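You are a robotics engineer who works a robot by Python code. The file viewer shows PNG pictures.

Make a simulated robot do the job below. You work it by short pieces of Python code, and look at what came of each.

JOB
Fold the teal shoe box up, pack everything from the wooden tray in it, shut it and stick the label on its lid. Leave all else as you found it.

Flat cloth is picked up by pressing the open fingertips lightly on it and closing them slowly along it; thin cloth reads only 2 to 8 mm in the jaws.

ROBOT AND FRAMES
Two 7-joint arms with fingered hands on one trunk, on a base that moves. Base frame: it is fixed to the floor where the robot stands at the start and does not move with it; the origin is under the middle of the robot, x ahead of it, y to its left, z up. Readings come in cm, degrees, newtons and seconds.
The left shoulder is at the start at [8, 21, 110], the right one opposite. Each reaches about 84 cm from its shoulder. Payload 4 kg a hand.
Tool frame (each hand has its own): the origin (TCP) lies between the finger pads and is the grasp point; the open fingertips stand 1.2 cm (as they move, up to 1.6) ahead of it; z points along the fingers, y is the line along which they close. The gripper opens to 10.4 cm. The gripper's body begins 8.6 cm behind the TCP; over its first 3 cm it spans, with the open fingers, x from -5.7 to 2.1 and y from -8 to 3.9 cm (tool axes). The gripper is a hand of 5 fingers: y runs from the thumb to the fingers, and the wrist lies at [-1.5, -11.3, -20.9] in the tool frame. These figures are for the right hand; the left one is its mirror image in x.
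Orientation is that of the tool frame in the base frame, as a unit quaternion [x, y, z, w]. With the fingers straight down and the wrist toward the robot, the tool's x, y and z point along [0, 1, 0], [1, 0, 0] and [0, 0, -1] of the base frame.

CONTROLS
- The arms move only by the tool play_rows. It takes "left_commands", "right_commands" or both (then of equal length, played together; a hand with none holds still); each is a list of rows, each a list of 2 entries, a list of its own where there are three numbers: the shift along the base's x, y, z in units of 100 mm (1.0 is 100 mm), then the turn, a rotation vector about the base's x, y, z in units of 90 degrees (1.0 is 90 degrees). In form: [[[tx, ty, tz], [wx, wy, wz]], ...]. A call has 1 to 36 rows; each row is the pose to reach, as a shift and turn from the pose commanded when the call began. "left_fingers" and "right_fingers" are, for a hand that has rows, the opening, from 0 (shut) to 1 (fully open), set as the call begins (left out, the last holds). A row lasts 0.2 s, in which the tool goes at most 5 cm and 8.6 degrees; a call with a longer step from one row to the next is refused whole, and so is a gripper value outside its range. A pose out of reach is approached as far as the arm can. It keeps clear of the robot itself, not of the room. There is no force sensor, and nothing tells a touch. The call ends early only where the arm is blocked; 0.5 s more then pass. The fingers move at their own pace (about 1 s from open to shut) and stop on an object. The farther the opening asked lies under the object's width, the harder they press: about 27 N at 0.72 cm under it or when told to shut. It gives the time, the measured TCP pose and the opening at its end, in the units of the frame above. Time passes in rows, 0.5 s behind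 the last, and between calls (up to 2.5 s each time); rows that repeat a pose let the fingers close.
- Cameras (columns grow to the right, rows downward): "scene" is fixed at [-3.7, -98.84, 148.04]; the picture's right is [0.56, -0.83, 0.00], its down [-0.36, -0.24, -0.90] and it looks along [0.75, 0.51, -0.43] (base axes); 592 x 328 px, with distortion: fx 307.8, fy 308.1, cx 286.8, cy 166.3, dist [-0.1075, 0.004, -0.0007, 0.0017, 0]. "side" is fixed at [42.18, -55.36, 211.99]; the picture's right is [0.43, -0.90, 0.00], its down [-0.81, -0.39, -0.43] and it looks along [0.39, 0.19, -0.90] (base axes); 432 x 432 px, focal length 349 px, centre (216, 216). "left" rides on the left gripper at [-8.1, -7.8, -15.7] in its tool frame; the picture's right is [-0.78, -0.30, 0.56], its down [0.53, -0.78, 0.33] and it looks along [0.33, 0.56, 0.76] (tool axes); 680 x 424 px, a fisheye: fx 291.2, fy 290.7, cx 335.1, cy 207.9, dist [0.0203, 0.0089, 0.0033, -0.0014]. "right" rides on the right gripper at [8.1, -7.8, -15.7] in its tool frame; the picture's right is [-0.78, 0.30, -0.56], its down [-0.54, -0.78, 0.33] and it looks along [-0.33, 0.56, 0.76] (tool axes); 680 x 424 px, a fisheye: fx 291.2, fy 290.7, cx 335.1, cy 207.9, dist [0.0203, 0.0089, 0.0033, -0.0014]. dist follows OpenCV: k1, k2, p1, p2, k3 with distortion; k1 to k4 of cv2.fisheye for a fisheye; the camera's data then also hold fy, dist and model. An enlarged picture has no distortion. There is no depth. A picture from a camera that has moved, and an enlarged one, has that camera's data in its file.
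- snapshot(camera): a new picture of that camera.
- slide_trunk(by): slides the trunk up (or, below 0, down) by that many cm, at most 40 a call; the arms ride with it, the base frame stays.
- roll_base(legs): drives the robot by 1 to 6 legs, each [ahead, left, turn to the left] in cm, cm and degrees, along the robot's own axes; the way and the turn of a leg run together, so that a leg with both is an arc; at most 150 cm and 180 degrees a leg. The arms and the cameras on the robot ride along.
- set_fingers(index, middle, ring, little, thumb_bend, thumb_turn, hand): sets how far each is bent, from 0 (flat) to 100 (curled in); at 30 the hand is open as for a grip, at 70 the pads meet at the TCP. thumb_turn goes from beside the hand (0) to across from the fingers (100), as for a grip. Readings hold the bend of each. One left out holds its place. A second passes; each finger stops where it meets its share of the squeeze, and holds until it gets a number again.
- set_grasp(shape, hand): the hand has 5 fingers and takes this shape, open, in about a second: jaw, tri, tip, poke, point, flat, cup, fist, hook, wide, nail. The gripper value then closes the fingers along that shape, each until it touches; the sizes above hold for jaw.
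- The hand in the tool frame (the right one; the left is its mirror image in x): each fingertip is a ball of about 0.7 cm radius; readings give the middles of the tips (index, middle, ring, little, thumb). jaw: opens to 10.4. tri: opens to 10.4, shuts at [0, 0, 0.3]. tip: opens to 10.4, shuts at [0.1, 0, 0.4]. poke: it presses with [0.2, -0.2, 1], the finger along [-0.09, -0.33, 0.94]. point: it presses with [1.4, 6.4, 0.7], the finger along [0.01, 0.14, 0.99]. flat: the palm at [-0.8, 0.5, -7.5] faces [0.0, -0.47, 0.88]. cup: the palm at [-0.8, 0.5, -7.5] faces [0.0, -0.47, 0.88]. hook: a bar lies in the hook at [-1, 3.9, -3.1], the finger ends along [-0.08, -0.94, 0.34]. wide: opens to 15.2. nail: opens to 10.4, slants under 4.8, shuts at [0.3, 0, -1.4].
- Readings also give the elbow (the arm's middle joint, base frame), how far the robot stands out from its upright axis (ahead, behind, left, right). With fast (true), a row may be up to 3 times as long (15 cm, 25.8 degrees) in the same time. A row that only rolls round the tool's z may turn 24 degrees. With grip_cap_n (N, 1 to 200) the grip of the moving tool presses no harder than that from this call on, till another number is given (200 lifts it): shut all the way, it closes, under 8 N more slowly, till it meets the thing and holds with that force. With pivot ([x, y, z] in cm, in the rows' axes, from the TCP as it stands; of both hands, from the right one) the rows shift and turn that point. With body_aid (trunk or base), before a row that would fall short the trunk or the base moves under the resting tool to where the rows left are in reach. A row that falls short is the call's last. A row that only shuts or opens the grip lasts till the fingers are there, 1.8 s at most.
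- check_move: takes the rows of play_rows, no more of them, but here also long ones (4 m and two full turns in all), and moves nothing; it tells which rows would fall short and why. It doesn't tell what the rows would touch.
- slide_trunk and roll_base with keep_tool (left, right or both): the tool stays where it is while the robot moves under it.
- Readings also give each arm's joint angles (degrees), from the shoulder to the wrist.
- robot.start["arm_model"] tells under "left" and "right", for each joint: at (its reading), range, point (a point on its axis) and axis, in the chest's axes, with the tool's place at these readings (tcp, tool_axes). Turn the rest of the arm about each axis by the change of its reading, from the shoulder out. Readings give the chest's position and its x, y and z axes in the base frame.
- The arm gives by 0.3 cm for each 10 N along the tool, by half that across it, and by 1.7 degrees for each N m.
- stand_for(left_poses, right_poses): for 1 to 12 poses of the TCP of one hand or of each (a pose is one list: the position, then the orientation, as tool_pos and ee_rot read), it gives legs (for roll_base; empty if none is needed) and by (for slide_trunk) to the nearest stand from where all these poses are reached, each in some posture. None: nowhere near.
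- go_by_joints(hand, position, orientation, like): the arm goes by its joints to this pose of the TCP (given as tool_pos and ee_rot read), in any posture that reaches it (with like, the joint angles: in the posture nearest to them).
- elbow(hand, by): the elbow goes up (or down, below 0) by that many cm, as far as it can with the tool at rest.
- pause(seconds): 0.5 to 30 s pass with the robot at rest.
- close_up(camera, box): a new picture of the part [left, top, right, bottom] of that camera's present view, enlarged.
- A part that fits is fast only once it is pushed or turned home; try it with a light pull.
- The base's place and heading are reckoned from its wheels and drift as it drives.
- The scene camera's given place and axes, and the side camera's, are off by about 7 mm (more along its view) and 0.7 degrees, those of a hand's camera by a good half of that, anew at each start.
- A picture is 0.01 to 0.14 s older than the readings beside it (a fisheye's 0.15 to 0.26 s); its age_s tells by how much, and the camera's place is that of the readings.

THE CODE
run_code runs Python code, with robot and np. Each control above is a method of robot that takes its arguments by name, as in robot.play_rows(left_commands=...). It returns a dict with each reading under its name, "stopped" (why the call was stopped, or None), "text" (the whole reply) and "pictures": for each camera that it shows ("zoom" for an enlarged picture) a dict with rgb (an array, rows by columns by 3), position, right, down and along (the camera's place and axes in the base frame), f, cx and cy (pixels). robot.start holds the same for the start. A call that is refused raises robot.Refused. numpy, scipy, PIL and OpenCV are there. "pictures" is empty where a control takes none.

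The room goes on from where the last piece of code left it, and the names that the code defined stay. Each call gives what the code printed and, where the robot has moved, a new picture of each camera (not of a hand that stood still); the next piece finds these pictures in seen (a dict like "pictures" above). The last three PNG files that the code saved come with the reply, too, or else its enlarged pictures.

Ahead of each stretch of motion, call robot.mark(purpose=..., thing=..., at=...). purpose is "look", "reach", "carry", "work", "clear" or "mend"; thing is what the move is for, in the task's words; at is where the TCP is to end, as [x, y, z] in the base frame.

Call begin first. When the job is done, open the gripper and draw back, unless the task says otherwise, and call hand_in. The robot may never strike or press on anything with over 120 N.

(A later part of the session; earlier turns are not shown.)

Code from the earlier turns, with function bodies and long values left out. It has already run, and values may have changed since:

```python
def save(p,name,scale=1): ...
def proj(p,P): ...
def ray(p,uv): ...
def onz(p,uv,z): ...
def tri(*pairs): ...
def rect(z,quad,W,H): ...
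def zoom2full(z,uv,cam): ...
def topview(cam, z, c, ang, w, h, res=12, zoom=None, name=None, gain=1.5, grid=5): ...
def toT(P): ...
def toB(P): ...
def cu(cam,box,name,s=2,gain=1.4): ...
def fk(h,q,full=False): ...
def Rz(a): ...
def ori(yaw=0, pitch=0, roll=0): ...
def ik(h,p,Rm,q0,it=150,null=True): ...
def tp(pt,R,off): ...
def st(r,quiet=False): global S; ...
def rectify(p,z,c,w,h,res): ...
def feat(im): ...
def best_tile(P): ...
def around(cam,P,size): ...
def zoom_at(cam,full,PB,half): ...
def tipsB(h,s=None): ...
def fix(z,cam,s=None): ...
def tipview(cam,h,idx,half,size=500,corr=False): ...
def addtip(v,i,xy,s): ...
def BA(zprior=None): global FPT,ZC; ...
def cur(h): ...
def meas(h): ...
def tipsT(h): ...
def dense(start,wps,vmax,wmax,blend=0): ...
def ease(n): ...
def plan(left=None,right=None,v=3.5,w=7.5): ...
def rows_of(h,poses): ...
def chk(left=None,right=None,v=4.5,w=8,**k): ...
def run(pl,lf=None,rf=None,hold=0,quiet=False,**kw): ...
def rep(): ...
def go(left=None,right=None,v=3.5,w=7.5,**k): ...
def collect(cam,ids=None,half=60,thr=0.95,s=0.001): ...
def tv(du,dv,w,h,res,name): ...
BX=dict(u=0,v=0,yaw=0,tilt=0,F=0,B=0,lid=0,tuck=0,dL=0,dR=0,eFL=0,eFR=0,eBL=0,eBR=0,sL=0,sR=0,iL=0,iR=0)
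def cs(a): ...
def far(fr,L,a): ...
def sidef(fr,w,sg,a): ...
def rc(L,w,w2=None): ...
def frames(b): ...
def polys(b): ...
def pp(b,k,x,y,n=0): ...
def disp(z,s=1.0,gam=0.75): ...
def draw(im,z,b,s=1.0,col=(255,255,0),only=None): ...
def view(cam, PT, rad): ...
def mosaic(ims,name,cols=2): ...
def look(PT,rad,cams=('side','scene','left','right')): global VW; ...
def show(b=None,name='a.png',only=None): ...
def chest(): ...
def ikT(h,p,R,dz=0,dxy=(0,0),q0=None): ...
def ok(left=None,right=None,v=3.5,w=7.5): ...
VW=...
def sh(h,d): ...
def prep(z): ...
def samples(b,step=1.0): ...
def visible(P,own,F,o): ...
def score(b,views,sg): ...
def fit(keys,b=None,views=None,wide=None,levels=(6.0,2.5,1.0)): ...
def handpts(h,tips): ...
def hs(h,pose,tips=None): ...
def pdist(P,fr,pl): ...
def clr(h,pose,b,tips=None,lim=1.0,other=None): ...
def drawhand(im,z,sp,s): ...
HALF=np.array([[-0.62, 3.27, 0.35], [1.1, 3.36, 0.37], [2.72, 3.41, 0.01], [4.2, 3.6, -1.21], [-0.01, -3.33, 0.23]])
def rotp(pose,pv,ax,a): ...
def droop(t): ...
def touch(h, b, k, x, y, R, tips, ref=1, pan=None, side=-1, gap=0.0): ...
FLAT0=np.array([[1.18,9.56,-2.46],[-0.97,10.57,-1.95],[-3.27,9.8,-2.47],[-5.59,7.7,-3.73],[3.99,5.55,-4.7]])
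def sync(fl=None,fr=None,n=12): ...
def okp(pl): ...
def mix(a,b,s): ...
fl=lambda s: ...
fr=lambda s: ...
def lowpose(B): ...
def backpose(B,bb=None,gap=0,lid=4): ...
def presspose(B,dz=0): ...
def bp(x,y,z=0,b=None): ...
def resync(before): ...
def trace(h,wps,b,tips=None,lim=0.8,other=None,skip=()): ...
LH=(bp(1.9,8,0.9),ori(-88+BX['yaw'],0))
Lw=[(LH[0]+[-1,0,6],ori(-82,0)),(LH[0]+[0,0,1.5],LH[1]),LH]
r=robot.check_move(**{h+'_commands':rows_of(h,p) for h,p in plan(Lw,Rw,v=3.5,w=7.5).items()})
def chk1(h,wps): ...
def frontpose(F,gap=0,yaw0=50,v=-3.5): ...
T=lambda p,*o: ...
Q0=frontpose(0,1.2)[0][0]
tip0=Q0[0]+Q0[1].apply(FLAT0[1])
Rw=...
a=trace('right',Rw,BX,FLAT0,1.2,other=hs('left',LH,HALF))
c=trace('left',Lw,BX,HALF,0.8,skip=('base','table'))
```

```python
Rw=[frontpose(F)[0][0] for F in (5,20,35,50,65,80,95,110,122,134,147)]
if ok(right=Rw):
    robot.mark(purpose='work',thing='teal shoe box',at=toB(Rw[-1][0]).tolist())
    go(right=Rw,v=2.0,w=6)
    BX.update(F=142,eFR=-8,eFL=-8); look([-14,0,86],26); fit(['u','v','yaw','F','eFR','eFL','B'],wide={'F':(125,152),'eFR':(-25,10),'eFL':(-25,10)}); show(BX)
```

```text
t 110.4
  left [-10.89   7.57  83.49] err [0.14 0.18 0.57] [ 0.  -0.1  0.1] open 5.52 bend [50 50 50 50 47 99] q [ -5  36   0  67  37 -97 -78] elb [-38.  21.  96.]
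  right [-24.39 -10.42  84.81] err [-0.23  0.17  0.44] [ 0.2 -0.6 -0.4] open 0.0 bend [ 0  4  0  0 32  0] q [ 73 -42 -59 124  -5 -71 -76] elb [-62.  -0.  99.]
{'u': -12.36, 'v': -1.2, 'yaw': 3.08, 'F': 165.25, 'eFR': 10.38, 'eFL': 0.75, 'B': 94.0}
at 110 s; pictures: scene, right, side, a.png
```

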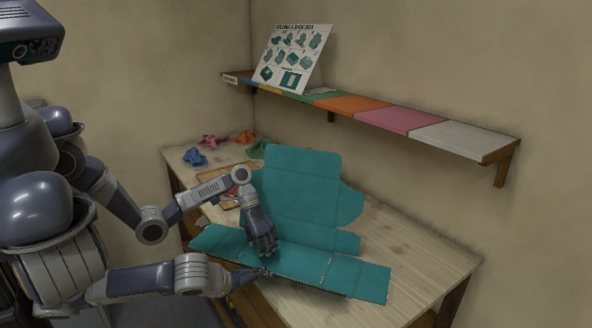

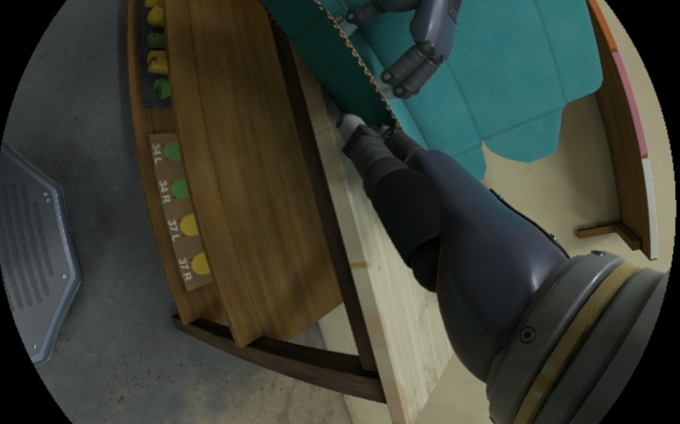

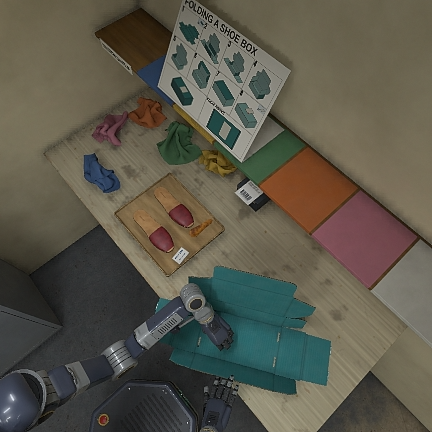

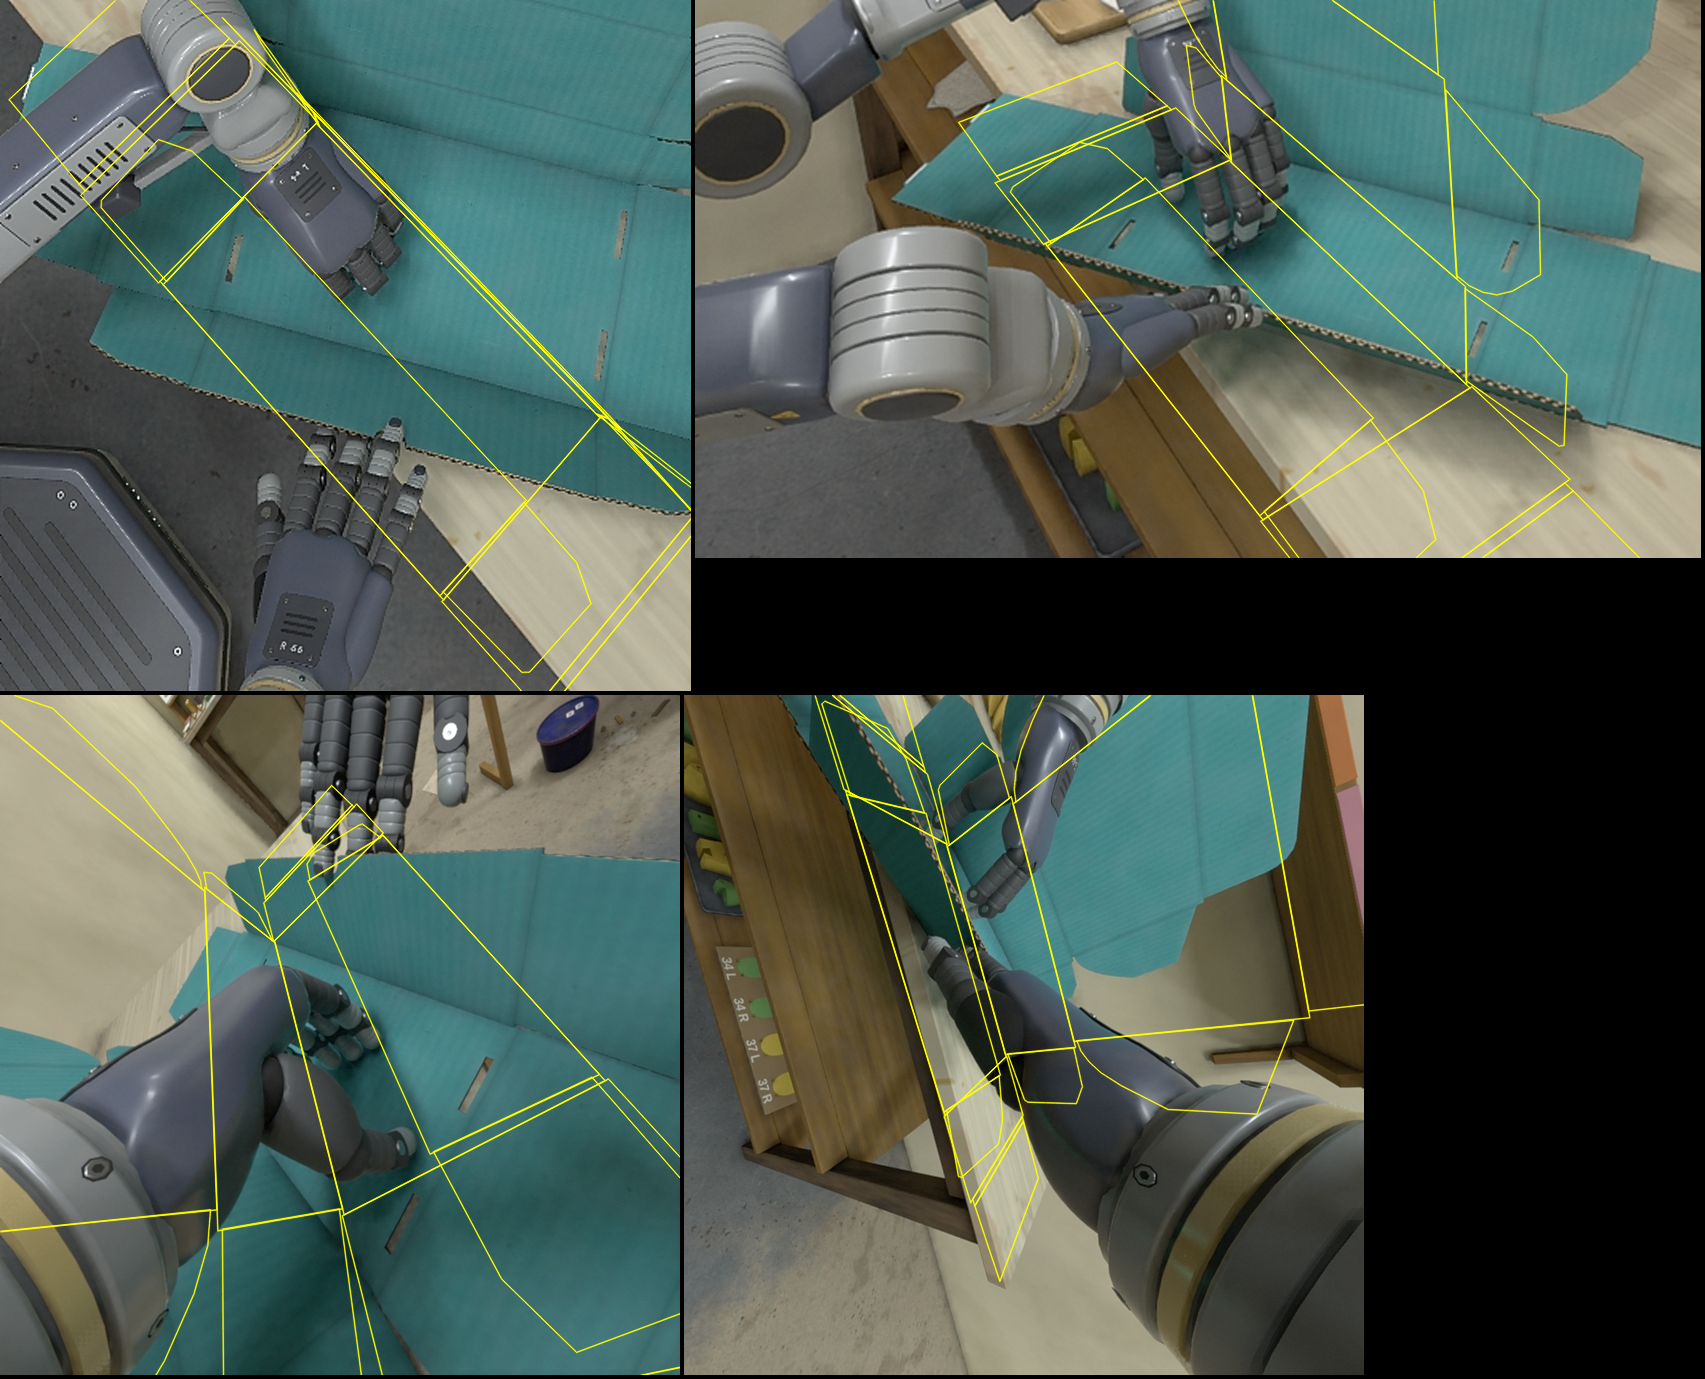

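```python
BX.update(F=70,eFR=0,eFL=0,B=78,yaw=34,u=-6,v=0)
look([-6,0,90],32)
sl=onz(VW['side'],np.array([[0,0]]),82.2)
zs=view('side',[-14,0,86],26)
a=toT(onz(zs,np.array([[621,235],[601,355],[234,258]])/1.6,82.2)); print(a)
yaw=np.degrees(np.arctan2(*(a[0]-a[1])[[1,0]])); c=a[1]-Rz(yaw).apply([-4.2,-13.42,0]); BX.update(yaw=yaw,u=c[0],v=c[1]); print(c,yaw)
fit(['u','v','yaw','F','B','lid','eFR','eFL','eBL','eBR','dL'],wide={'F':(40,110),'B':(60,95),'eBL':(-40,10),'dL':(-40,10)}); show(BX)
print(clr('right',meas('right'),BX,lim=1.5)); print(clr('left',meas('left'),BX,lim=1.5))
```

```text
[[  6.09  -7.42  82.2 ]
 [ -0.77 -12.11  82.2 ]
 [-15.99  10.03  82.2 ]]
[-4.87  1.34 82.2 ] 34.36088711072154
{'u': -4.87, 'v': 1.35, 'yaw': 34.45, 'F': 51.25, 'B': 76.25, 'lid': 1.25, 'eFR': 0.12, 'eFL': -0.25, 'eBL': -9.75, 'eBR': -9.5, 'dL': 0.38}
F:ringT -0.5i
base:thT 0.1i, table:thT 0.3
at 110 s; pictures: a.png
```

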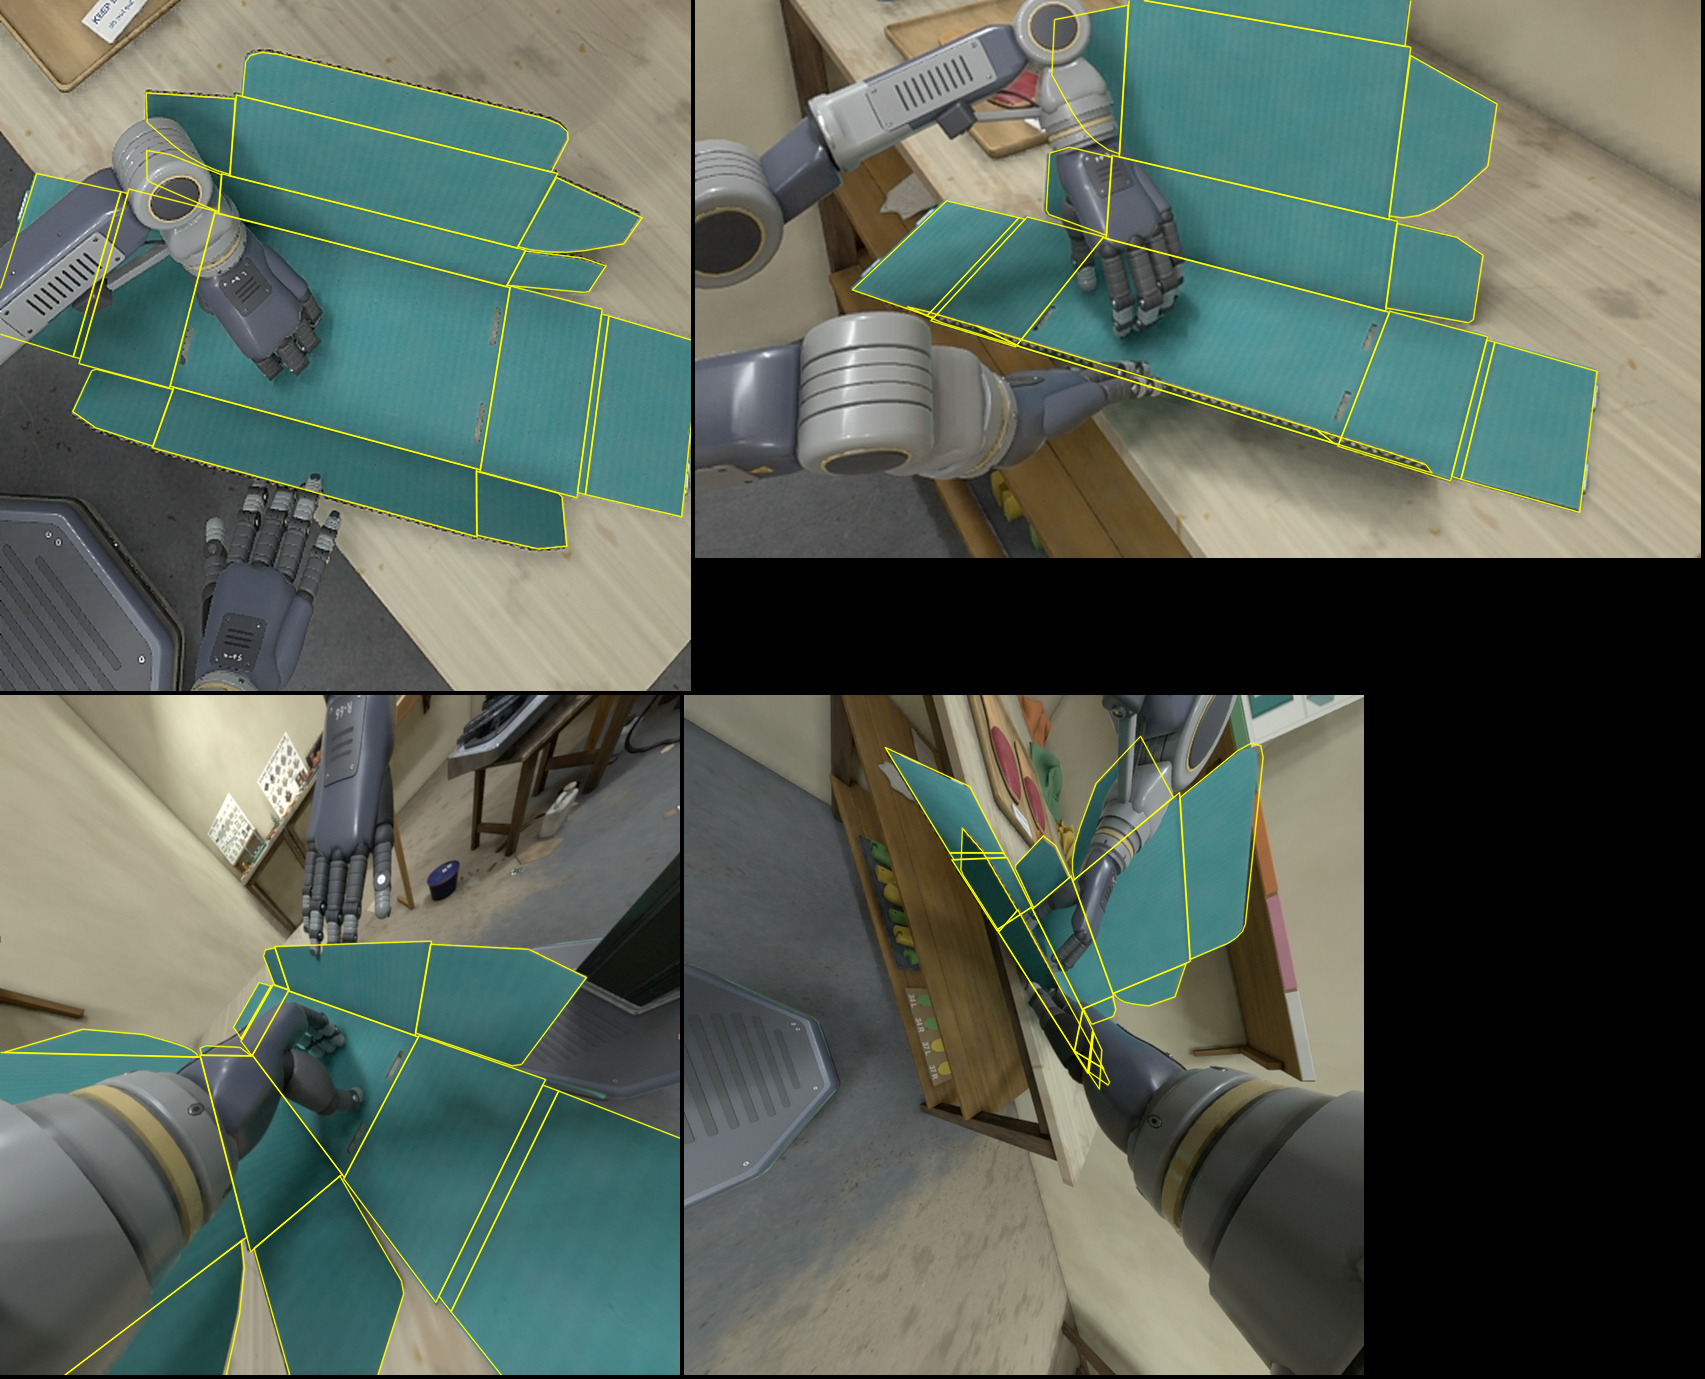

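```python
tt=tipsT('right'); fr=frames(BX)['F'][0]
print('tips in wall frame (up the wall, along, inward):\n',np.stack([(tt-fr[0])@fr[k] for k in(1,2,3)],1))
look(tt[1],6); show()
```

```text
tips in wall frame (up the wall, along, inward):
 [[ 7.35  4.05 -1.2 ]
 [ 6.35  1.77 -0.95]
 [ 7.9  -0.07  0.37]
 [10.32 -2.18 -0.53]
 [10.97  7.07 -3.8 ]]
at 110 s; pictures: a.png
```

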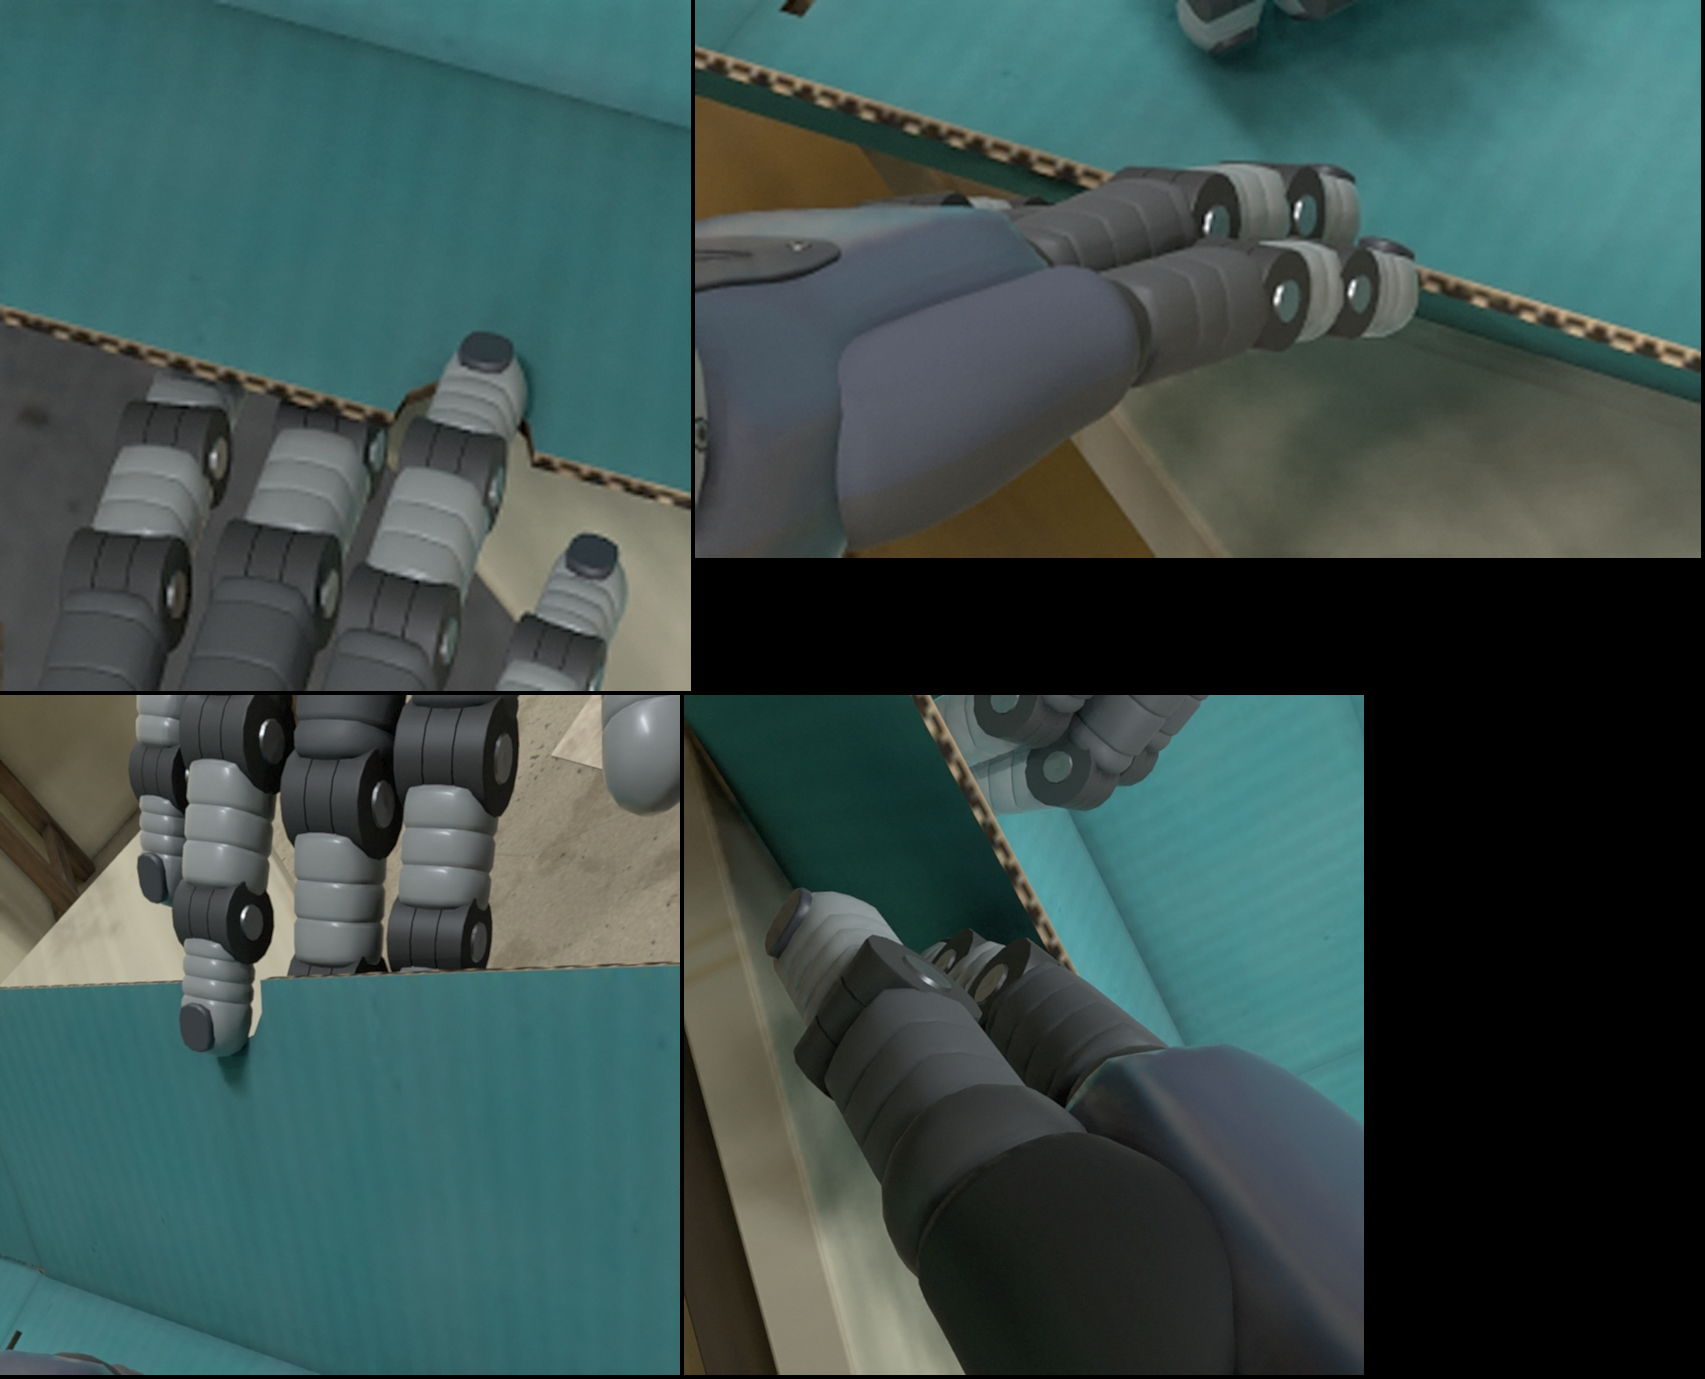

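```python
def frontpose(F,gap=0,v=5.6,r=None):
    b={**BX,'F':F}; R=ori(BX['yaw']+6,np.interp(F,[0,60,100,145],[34,28,14,-6]),0)
    return touch('right',b,'F',r or np.interp(F,[0,90,145],[5.8,6.0,6.4]),v,R,FLAT0,ref=1,pan=['F'],gap=gap),b
fr=frames(BX)['F'][0]; p,R=cur('right'); m=p+R.apply(FLAT0[1])
Rw=[tp(m+0.6*fr[1]-0.6*fr[3],ori(BX['yaw']+4,6,-2),FLAT0[1]),frontpose(38,0.1,v=3.5,r=6.3)[0][0],frontpose(24,0.3)[0][0],frontpose(14,0.3)[0][0]]
for q in Rw: print(q[0],clr('right',q,{**BX,'F':25},FLAT0,1.0))
if ok(right=Rw):
    robot.mark(purpose='mend',thing='teal shoe box',at=toB(Rw[-1][0]).tolist())
    go(right=Rw,v=1.8)
    look([-6,0,88],30); fit(['u','v','yaw','F','B','lid'],wide={'F':(5,55)}); show(BX); print(clr('right',meas('right'),BX,lim=2.5))
```

```text
[-25.18 -10.23  83.53] F:indT 0.9i
[-24.76  -7.91  78.27] F:ringD -0.9i
[-26.04  -6.22  76.28] F:midT 0.4o
[-26.05  -6.21  75.11] 
t 113.0
  left [-11.02   7.57  83.41] err [-0.    0.18  0.49] [-0.1 -0.   0.1] open 5.18 bend [ 52  51  50  50  49 100] q [ -5  36   0  67  37 -98 -78] elb [-38.  21.  96.]
  right [-25.96  -6.35  75.48] err [ 0.09 -0.14  0.37] [ 0.7 -1.1 -1.4] open 0.0 bend [ 0  2  0  0 32  0] q [  79  -40  -26   97   55  -79 -116] elb [-59.   0.  99.]
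{'u': -4.9, 'v': 3.17, 'yaw': 29.94, 'F': 2.88, 'B': 76.25, 'lid': 0.0}
F:midT -0.3i, table:litT 1.6
at 113 s; pictures: scene, right, left, side, a.png
```

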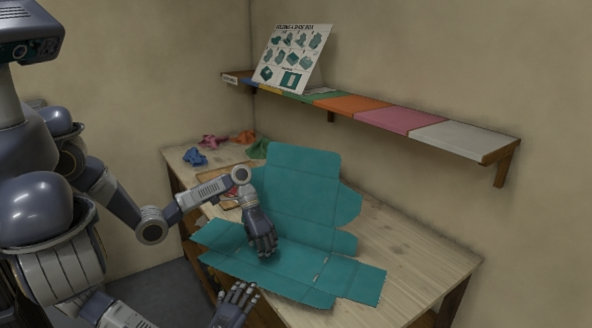

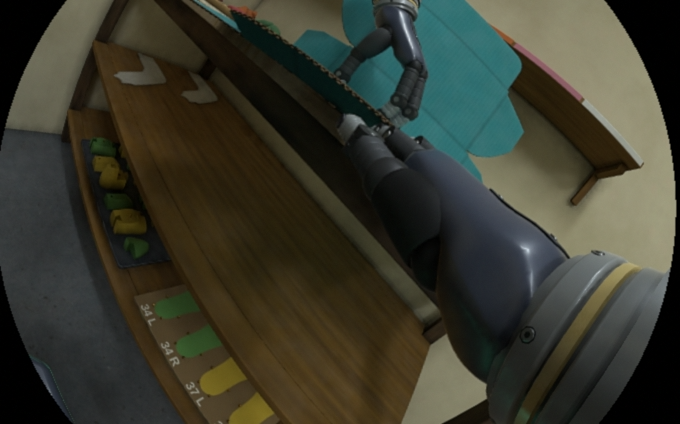

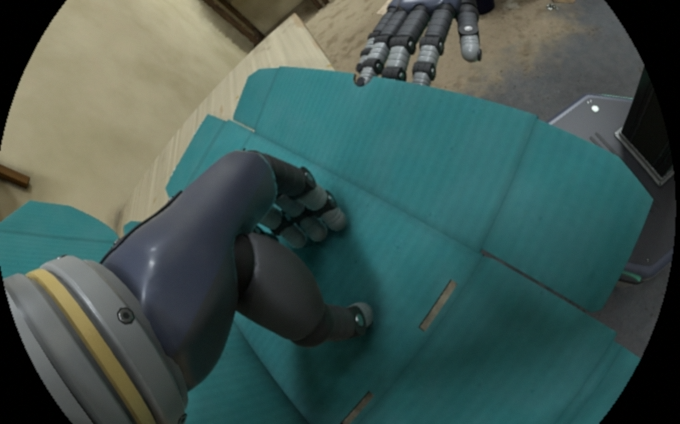

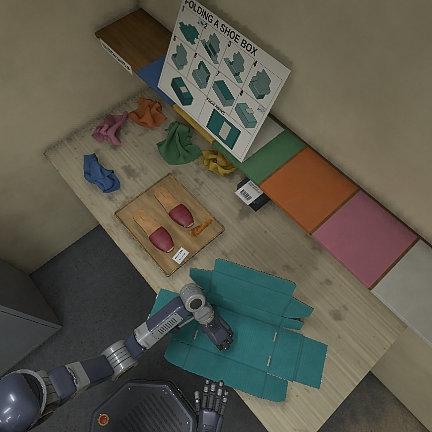

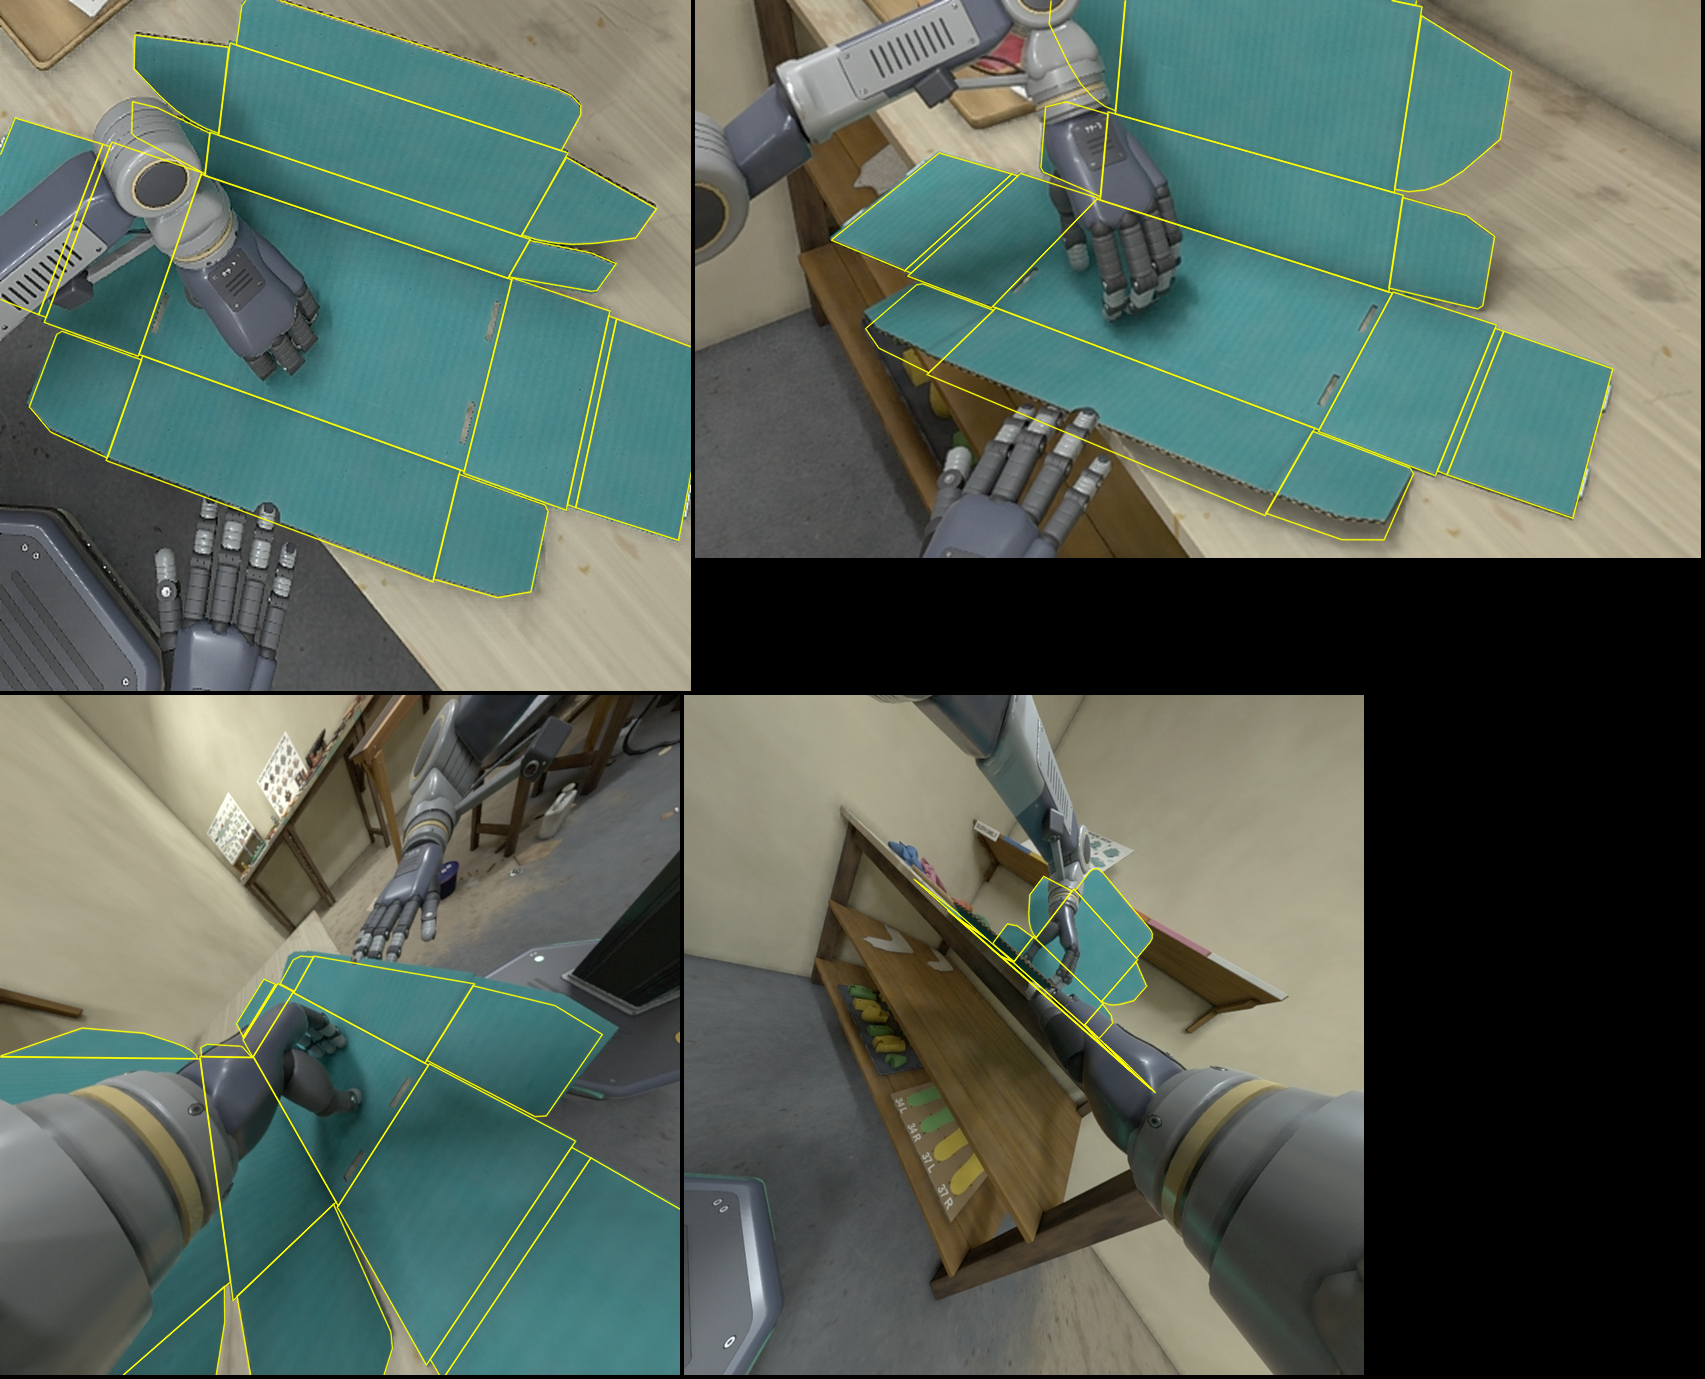

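```python
fit(['F','u','v','yaw'],wide={'F':(8,40)})
fw=Rz(BX['yaw']).apply([1,0,0]); lf_=Rz(BX['yaw']).apply([0,1,0])
Rw=[sh('right',-1.5*fw-0.3*lf_+[0,0,0.45]),sh('right',-4.0*fw-0.3*lf_+[0,0,0.5])]
if ok(right=Rw):
    go(right=Rw,v=1.5)
    look([-6,0,88],30); fit(['u','v','yaw']); fit(['u','v','yaw','F','B','lid'],wide={'F':(0,45)}); show(BX); print(clr('right',meas('right'),BX,lim=2.5))
```

```text
{'F': 15.62, 'u': -4.95, 'v': 3.17, 'yaw': 30.03}
t 114.1
  left [-11.03   7.61  83.41] err [-0.01  0.22  0.49] [-0.1  0.1  0.1] open 5.16 bend [ 52  51  50  50  50 100] q [ -5  36   0  67  37 -98 -78] elb [-38.  21.  96.]
  right [-29.45  -8.19  75.82] err [-0.09  0.28  0.21] [-0.4 -0.2 -0.3] open 0.0 bend [ 0  0  0  0 32  0] q [  76  -40  -18  101   56  -86 -118] elb [-60.   0.  99.]
{'u': -4.92, 'v': 3.21, 'yaw': 29.81}
{'u': -4.95, 'v': 3.18, 'yaw': 29.9, 'F': 22.62, 'B': 76.25, 'lid': 0.0}
at 114 s; pictures: scene, right, side, a.png
```

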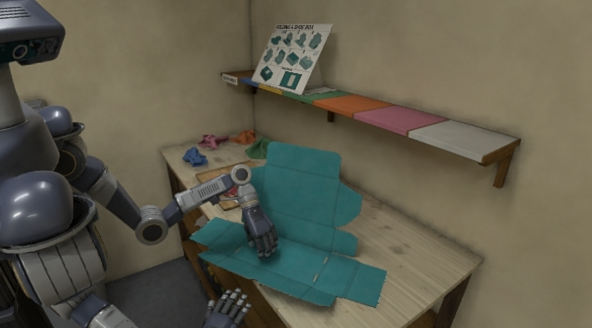

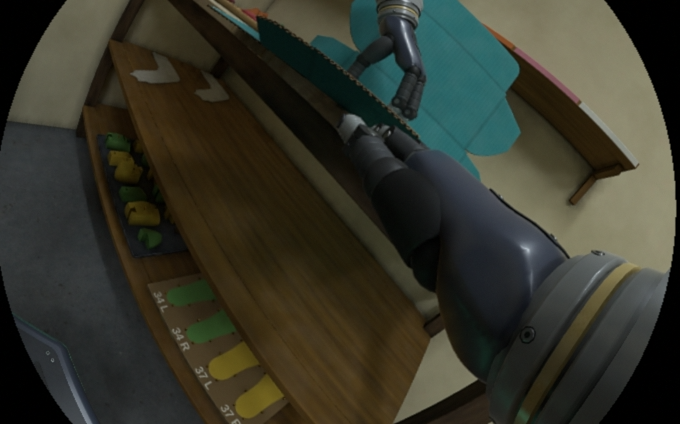

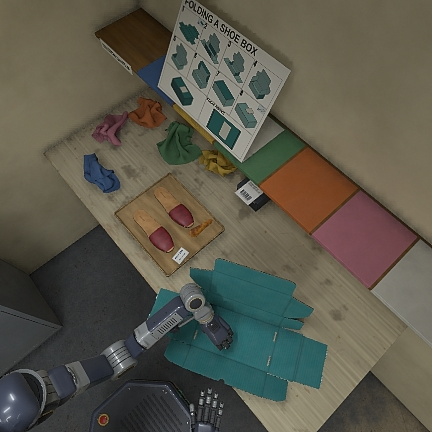

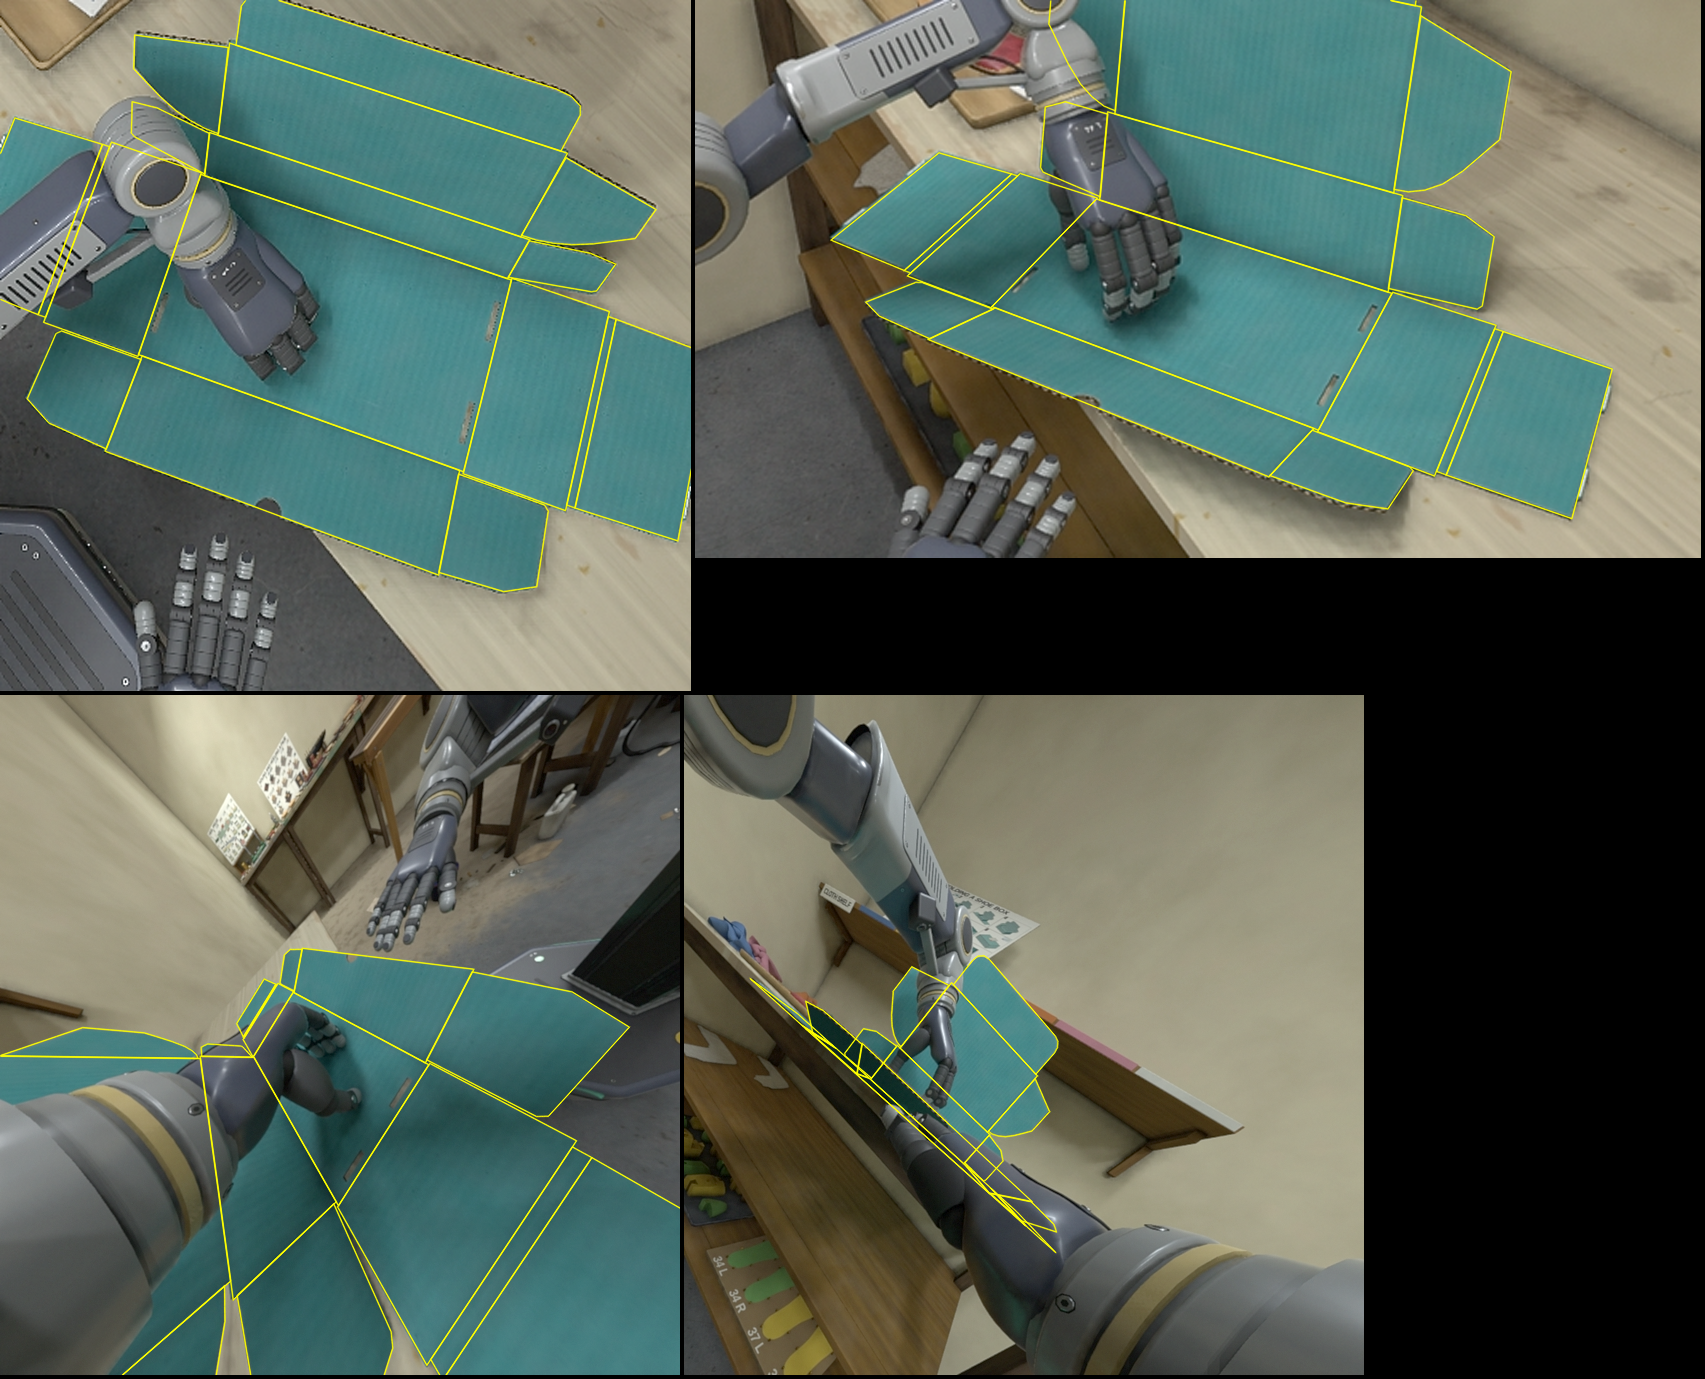

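```python
def frontpose(F,gap=0,v=6.2,r=None):
    b={**BX,'F':F}; R=ori(BX['yaw']+5,np.interp(F,[0,60,100,145],[34,28,14,-6]),0)
    return touch('right',b,'F',r or np.interp(F,[0,90,145],[6.0,6.0,6.4]),v,R,FLAT0,ref=1,pan=['F'],gap=gap),b
OP8=np.array([[-0.62,4.8,0.3],[1.07,4.9,0.43],[2.76,4.95,-0.03],[4.22,4.9,-1.6],[0,-4.9,0.2]])
LH=(bp(2.0,5.0,0.55),ori(-90+BX['yaw'],0))
Q0=frontpose(22,0.7)[0][0]
Lw=[sh('left',[0,0,2.0]),(LH[0]+[0,0,2.2],LH[1]),LH]
fw=Rz(BX['yaw']).apply([1,0,0]); Rw=[(Q0[0]-4.5*fw,Q0[1]),Q0]
for F in (22,60,90,120,143):
    (q,nm),b=frontpose(F); print(F,nm,clr('right',q,b,FLAT0,other=hs('left',LH,OP8)),'| L',clr('left',LH,b,OP8))
a=trace('right',Rw,BX,FLAT0,0.5); c=trace('left',Lw,BX,OP8,0.6,skip=('base','table'))
arc=[frontpose(F)[0][0] for F in (30,45,60,75,90)]
if a and c and ok(Lw,Rw) and ok(right=Rw+arc):
    robot.mark(purpose='work',thing='teal shoe box',at=toB(arc[-1][0]).tolist())
    go(Lw,Rw,v=2.5,lf=0.8); print(tipsT('left'))
    go(right=arc,v=1.6,w=6)
    BX['F']=88; look([-6,0,88],30); fit(['u','v','yaw']); fit(['u','v','yaw','F','B'],wide={'F':(50,100)}); show(BX)
```

```text
22 midT F:midT 0.0o | L base:midT -0.8i, table:midT -0.6
60 midT F:midT -0.0o | L base:midT -0.8i, table:midT -0.6
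90 midT F:midT 0.0o | L base:midT -0.8i, table:midT -0.6
120 midT F:midT -0.0o | L base:midT -0.8i, table:midT -0.6
143 midT F:midT 0.0o | L base:midT -0.8i, table:midT -0.6
t 116.0
  left [-5.56  8.57 83.38] err [0.15 0.06 0.81] [-0.6 -0.3 -0.3] open 8.09 bend [38 39 38 40 39 98] q [ -6  35   4  68  29 -82 -56] elb [-39.  20.  95.]
  right [-27.66  -1.86  75.77] err [-0.37  0.33  0.04] [-0.1 -0.2 -0.1] open 0.0 bend [ 0  0  0  0 32  0] q [  79  -52  -24  100   53  -72 -123] elb [-60.   5. 104.]
[[-3.67  4.05 83.06]
 [-2.35  4.89 83.09]
 [-0.61  5.68 83.49]
 [ 0.59  6.36 84.87]
 [-7.97 12.85 83.08]]
t 117.9
  left [-5.52  8.71 83.49] err [0.19 0.19 0.92] [-0.5 -0.9  0.2] open 8.22 bend [38 37 38 40 39 99] q [ -6  35   4  68  29 -82 -56] elb [-39.  21.  95.]
  right [-24.05  -0.14  83.2 ] err [-0.11  0.29  0.12] [-0.2  0.3 -0.4] open 0.0 bend [ 0  1  0  0 32  0] q [ 76 -57 -50 116  15 -62 -88] elb [-62.   5. 106.]
{'u': -4.54, 'v': 3.32, 'yaw': 29.55}
{'u': -4.47, 'v': 3.36, 'yaw': 29.42, 'F': 85.62, 'B': 76.25}
at 118 s; pictures: scene, right, left, side, a.png
```

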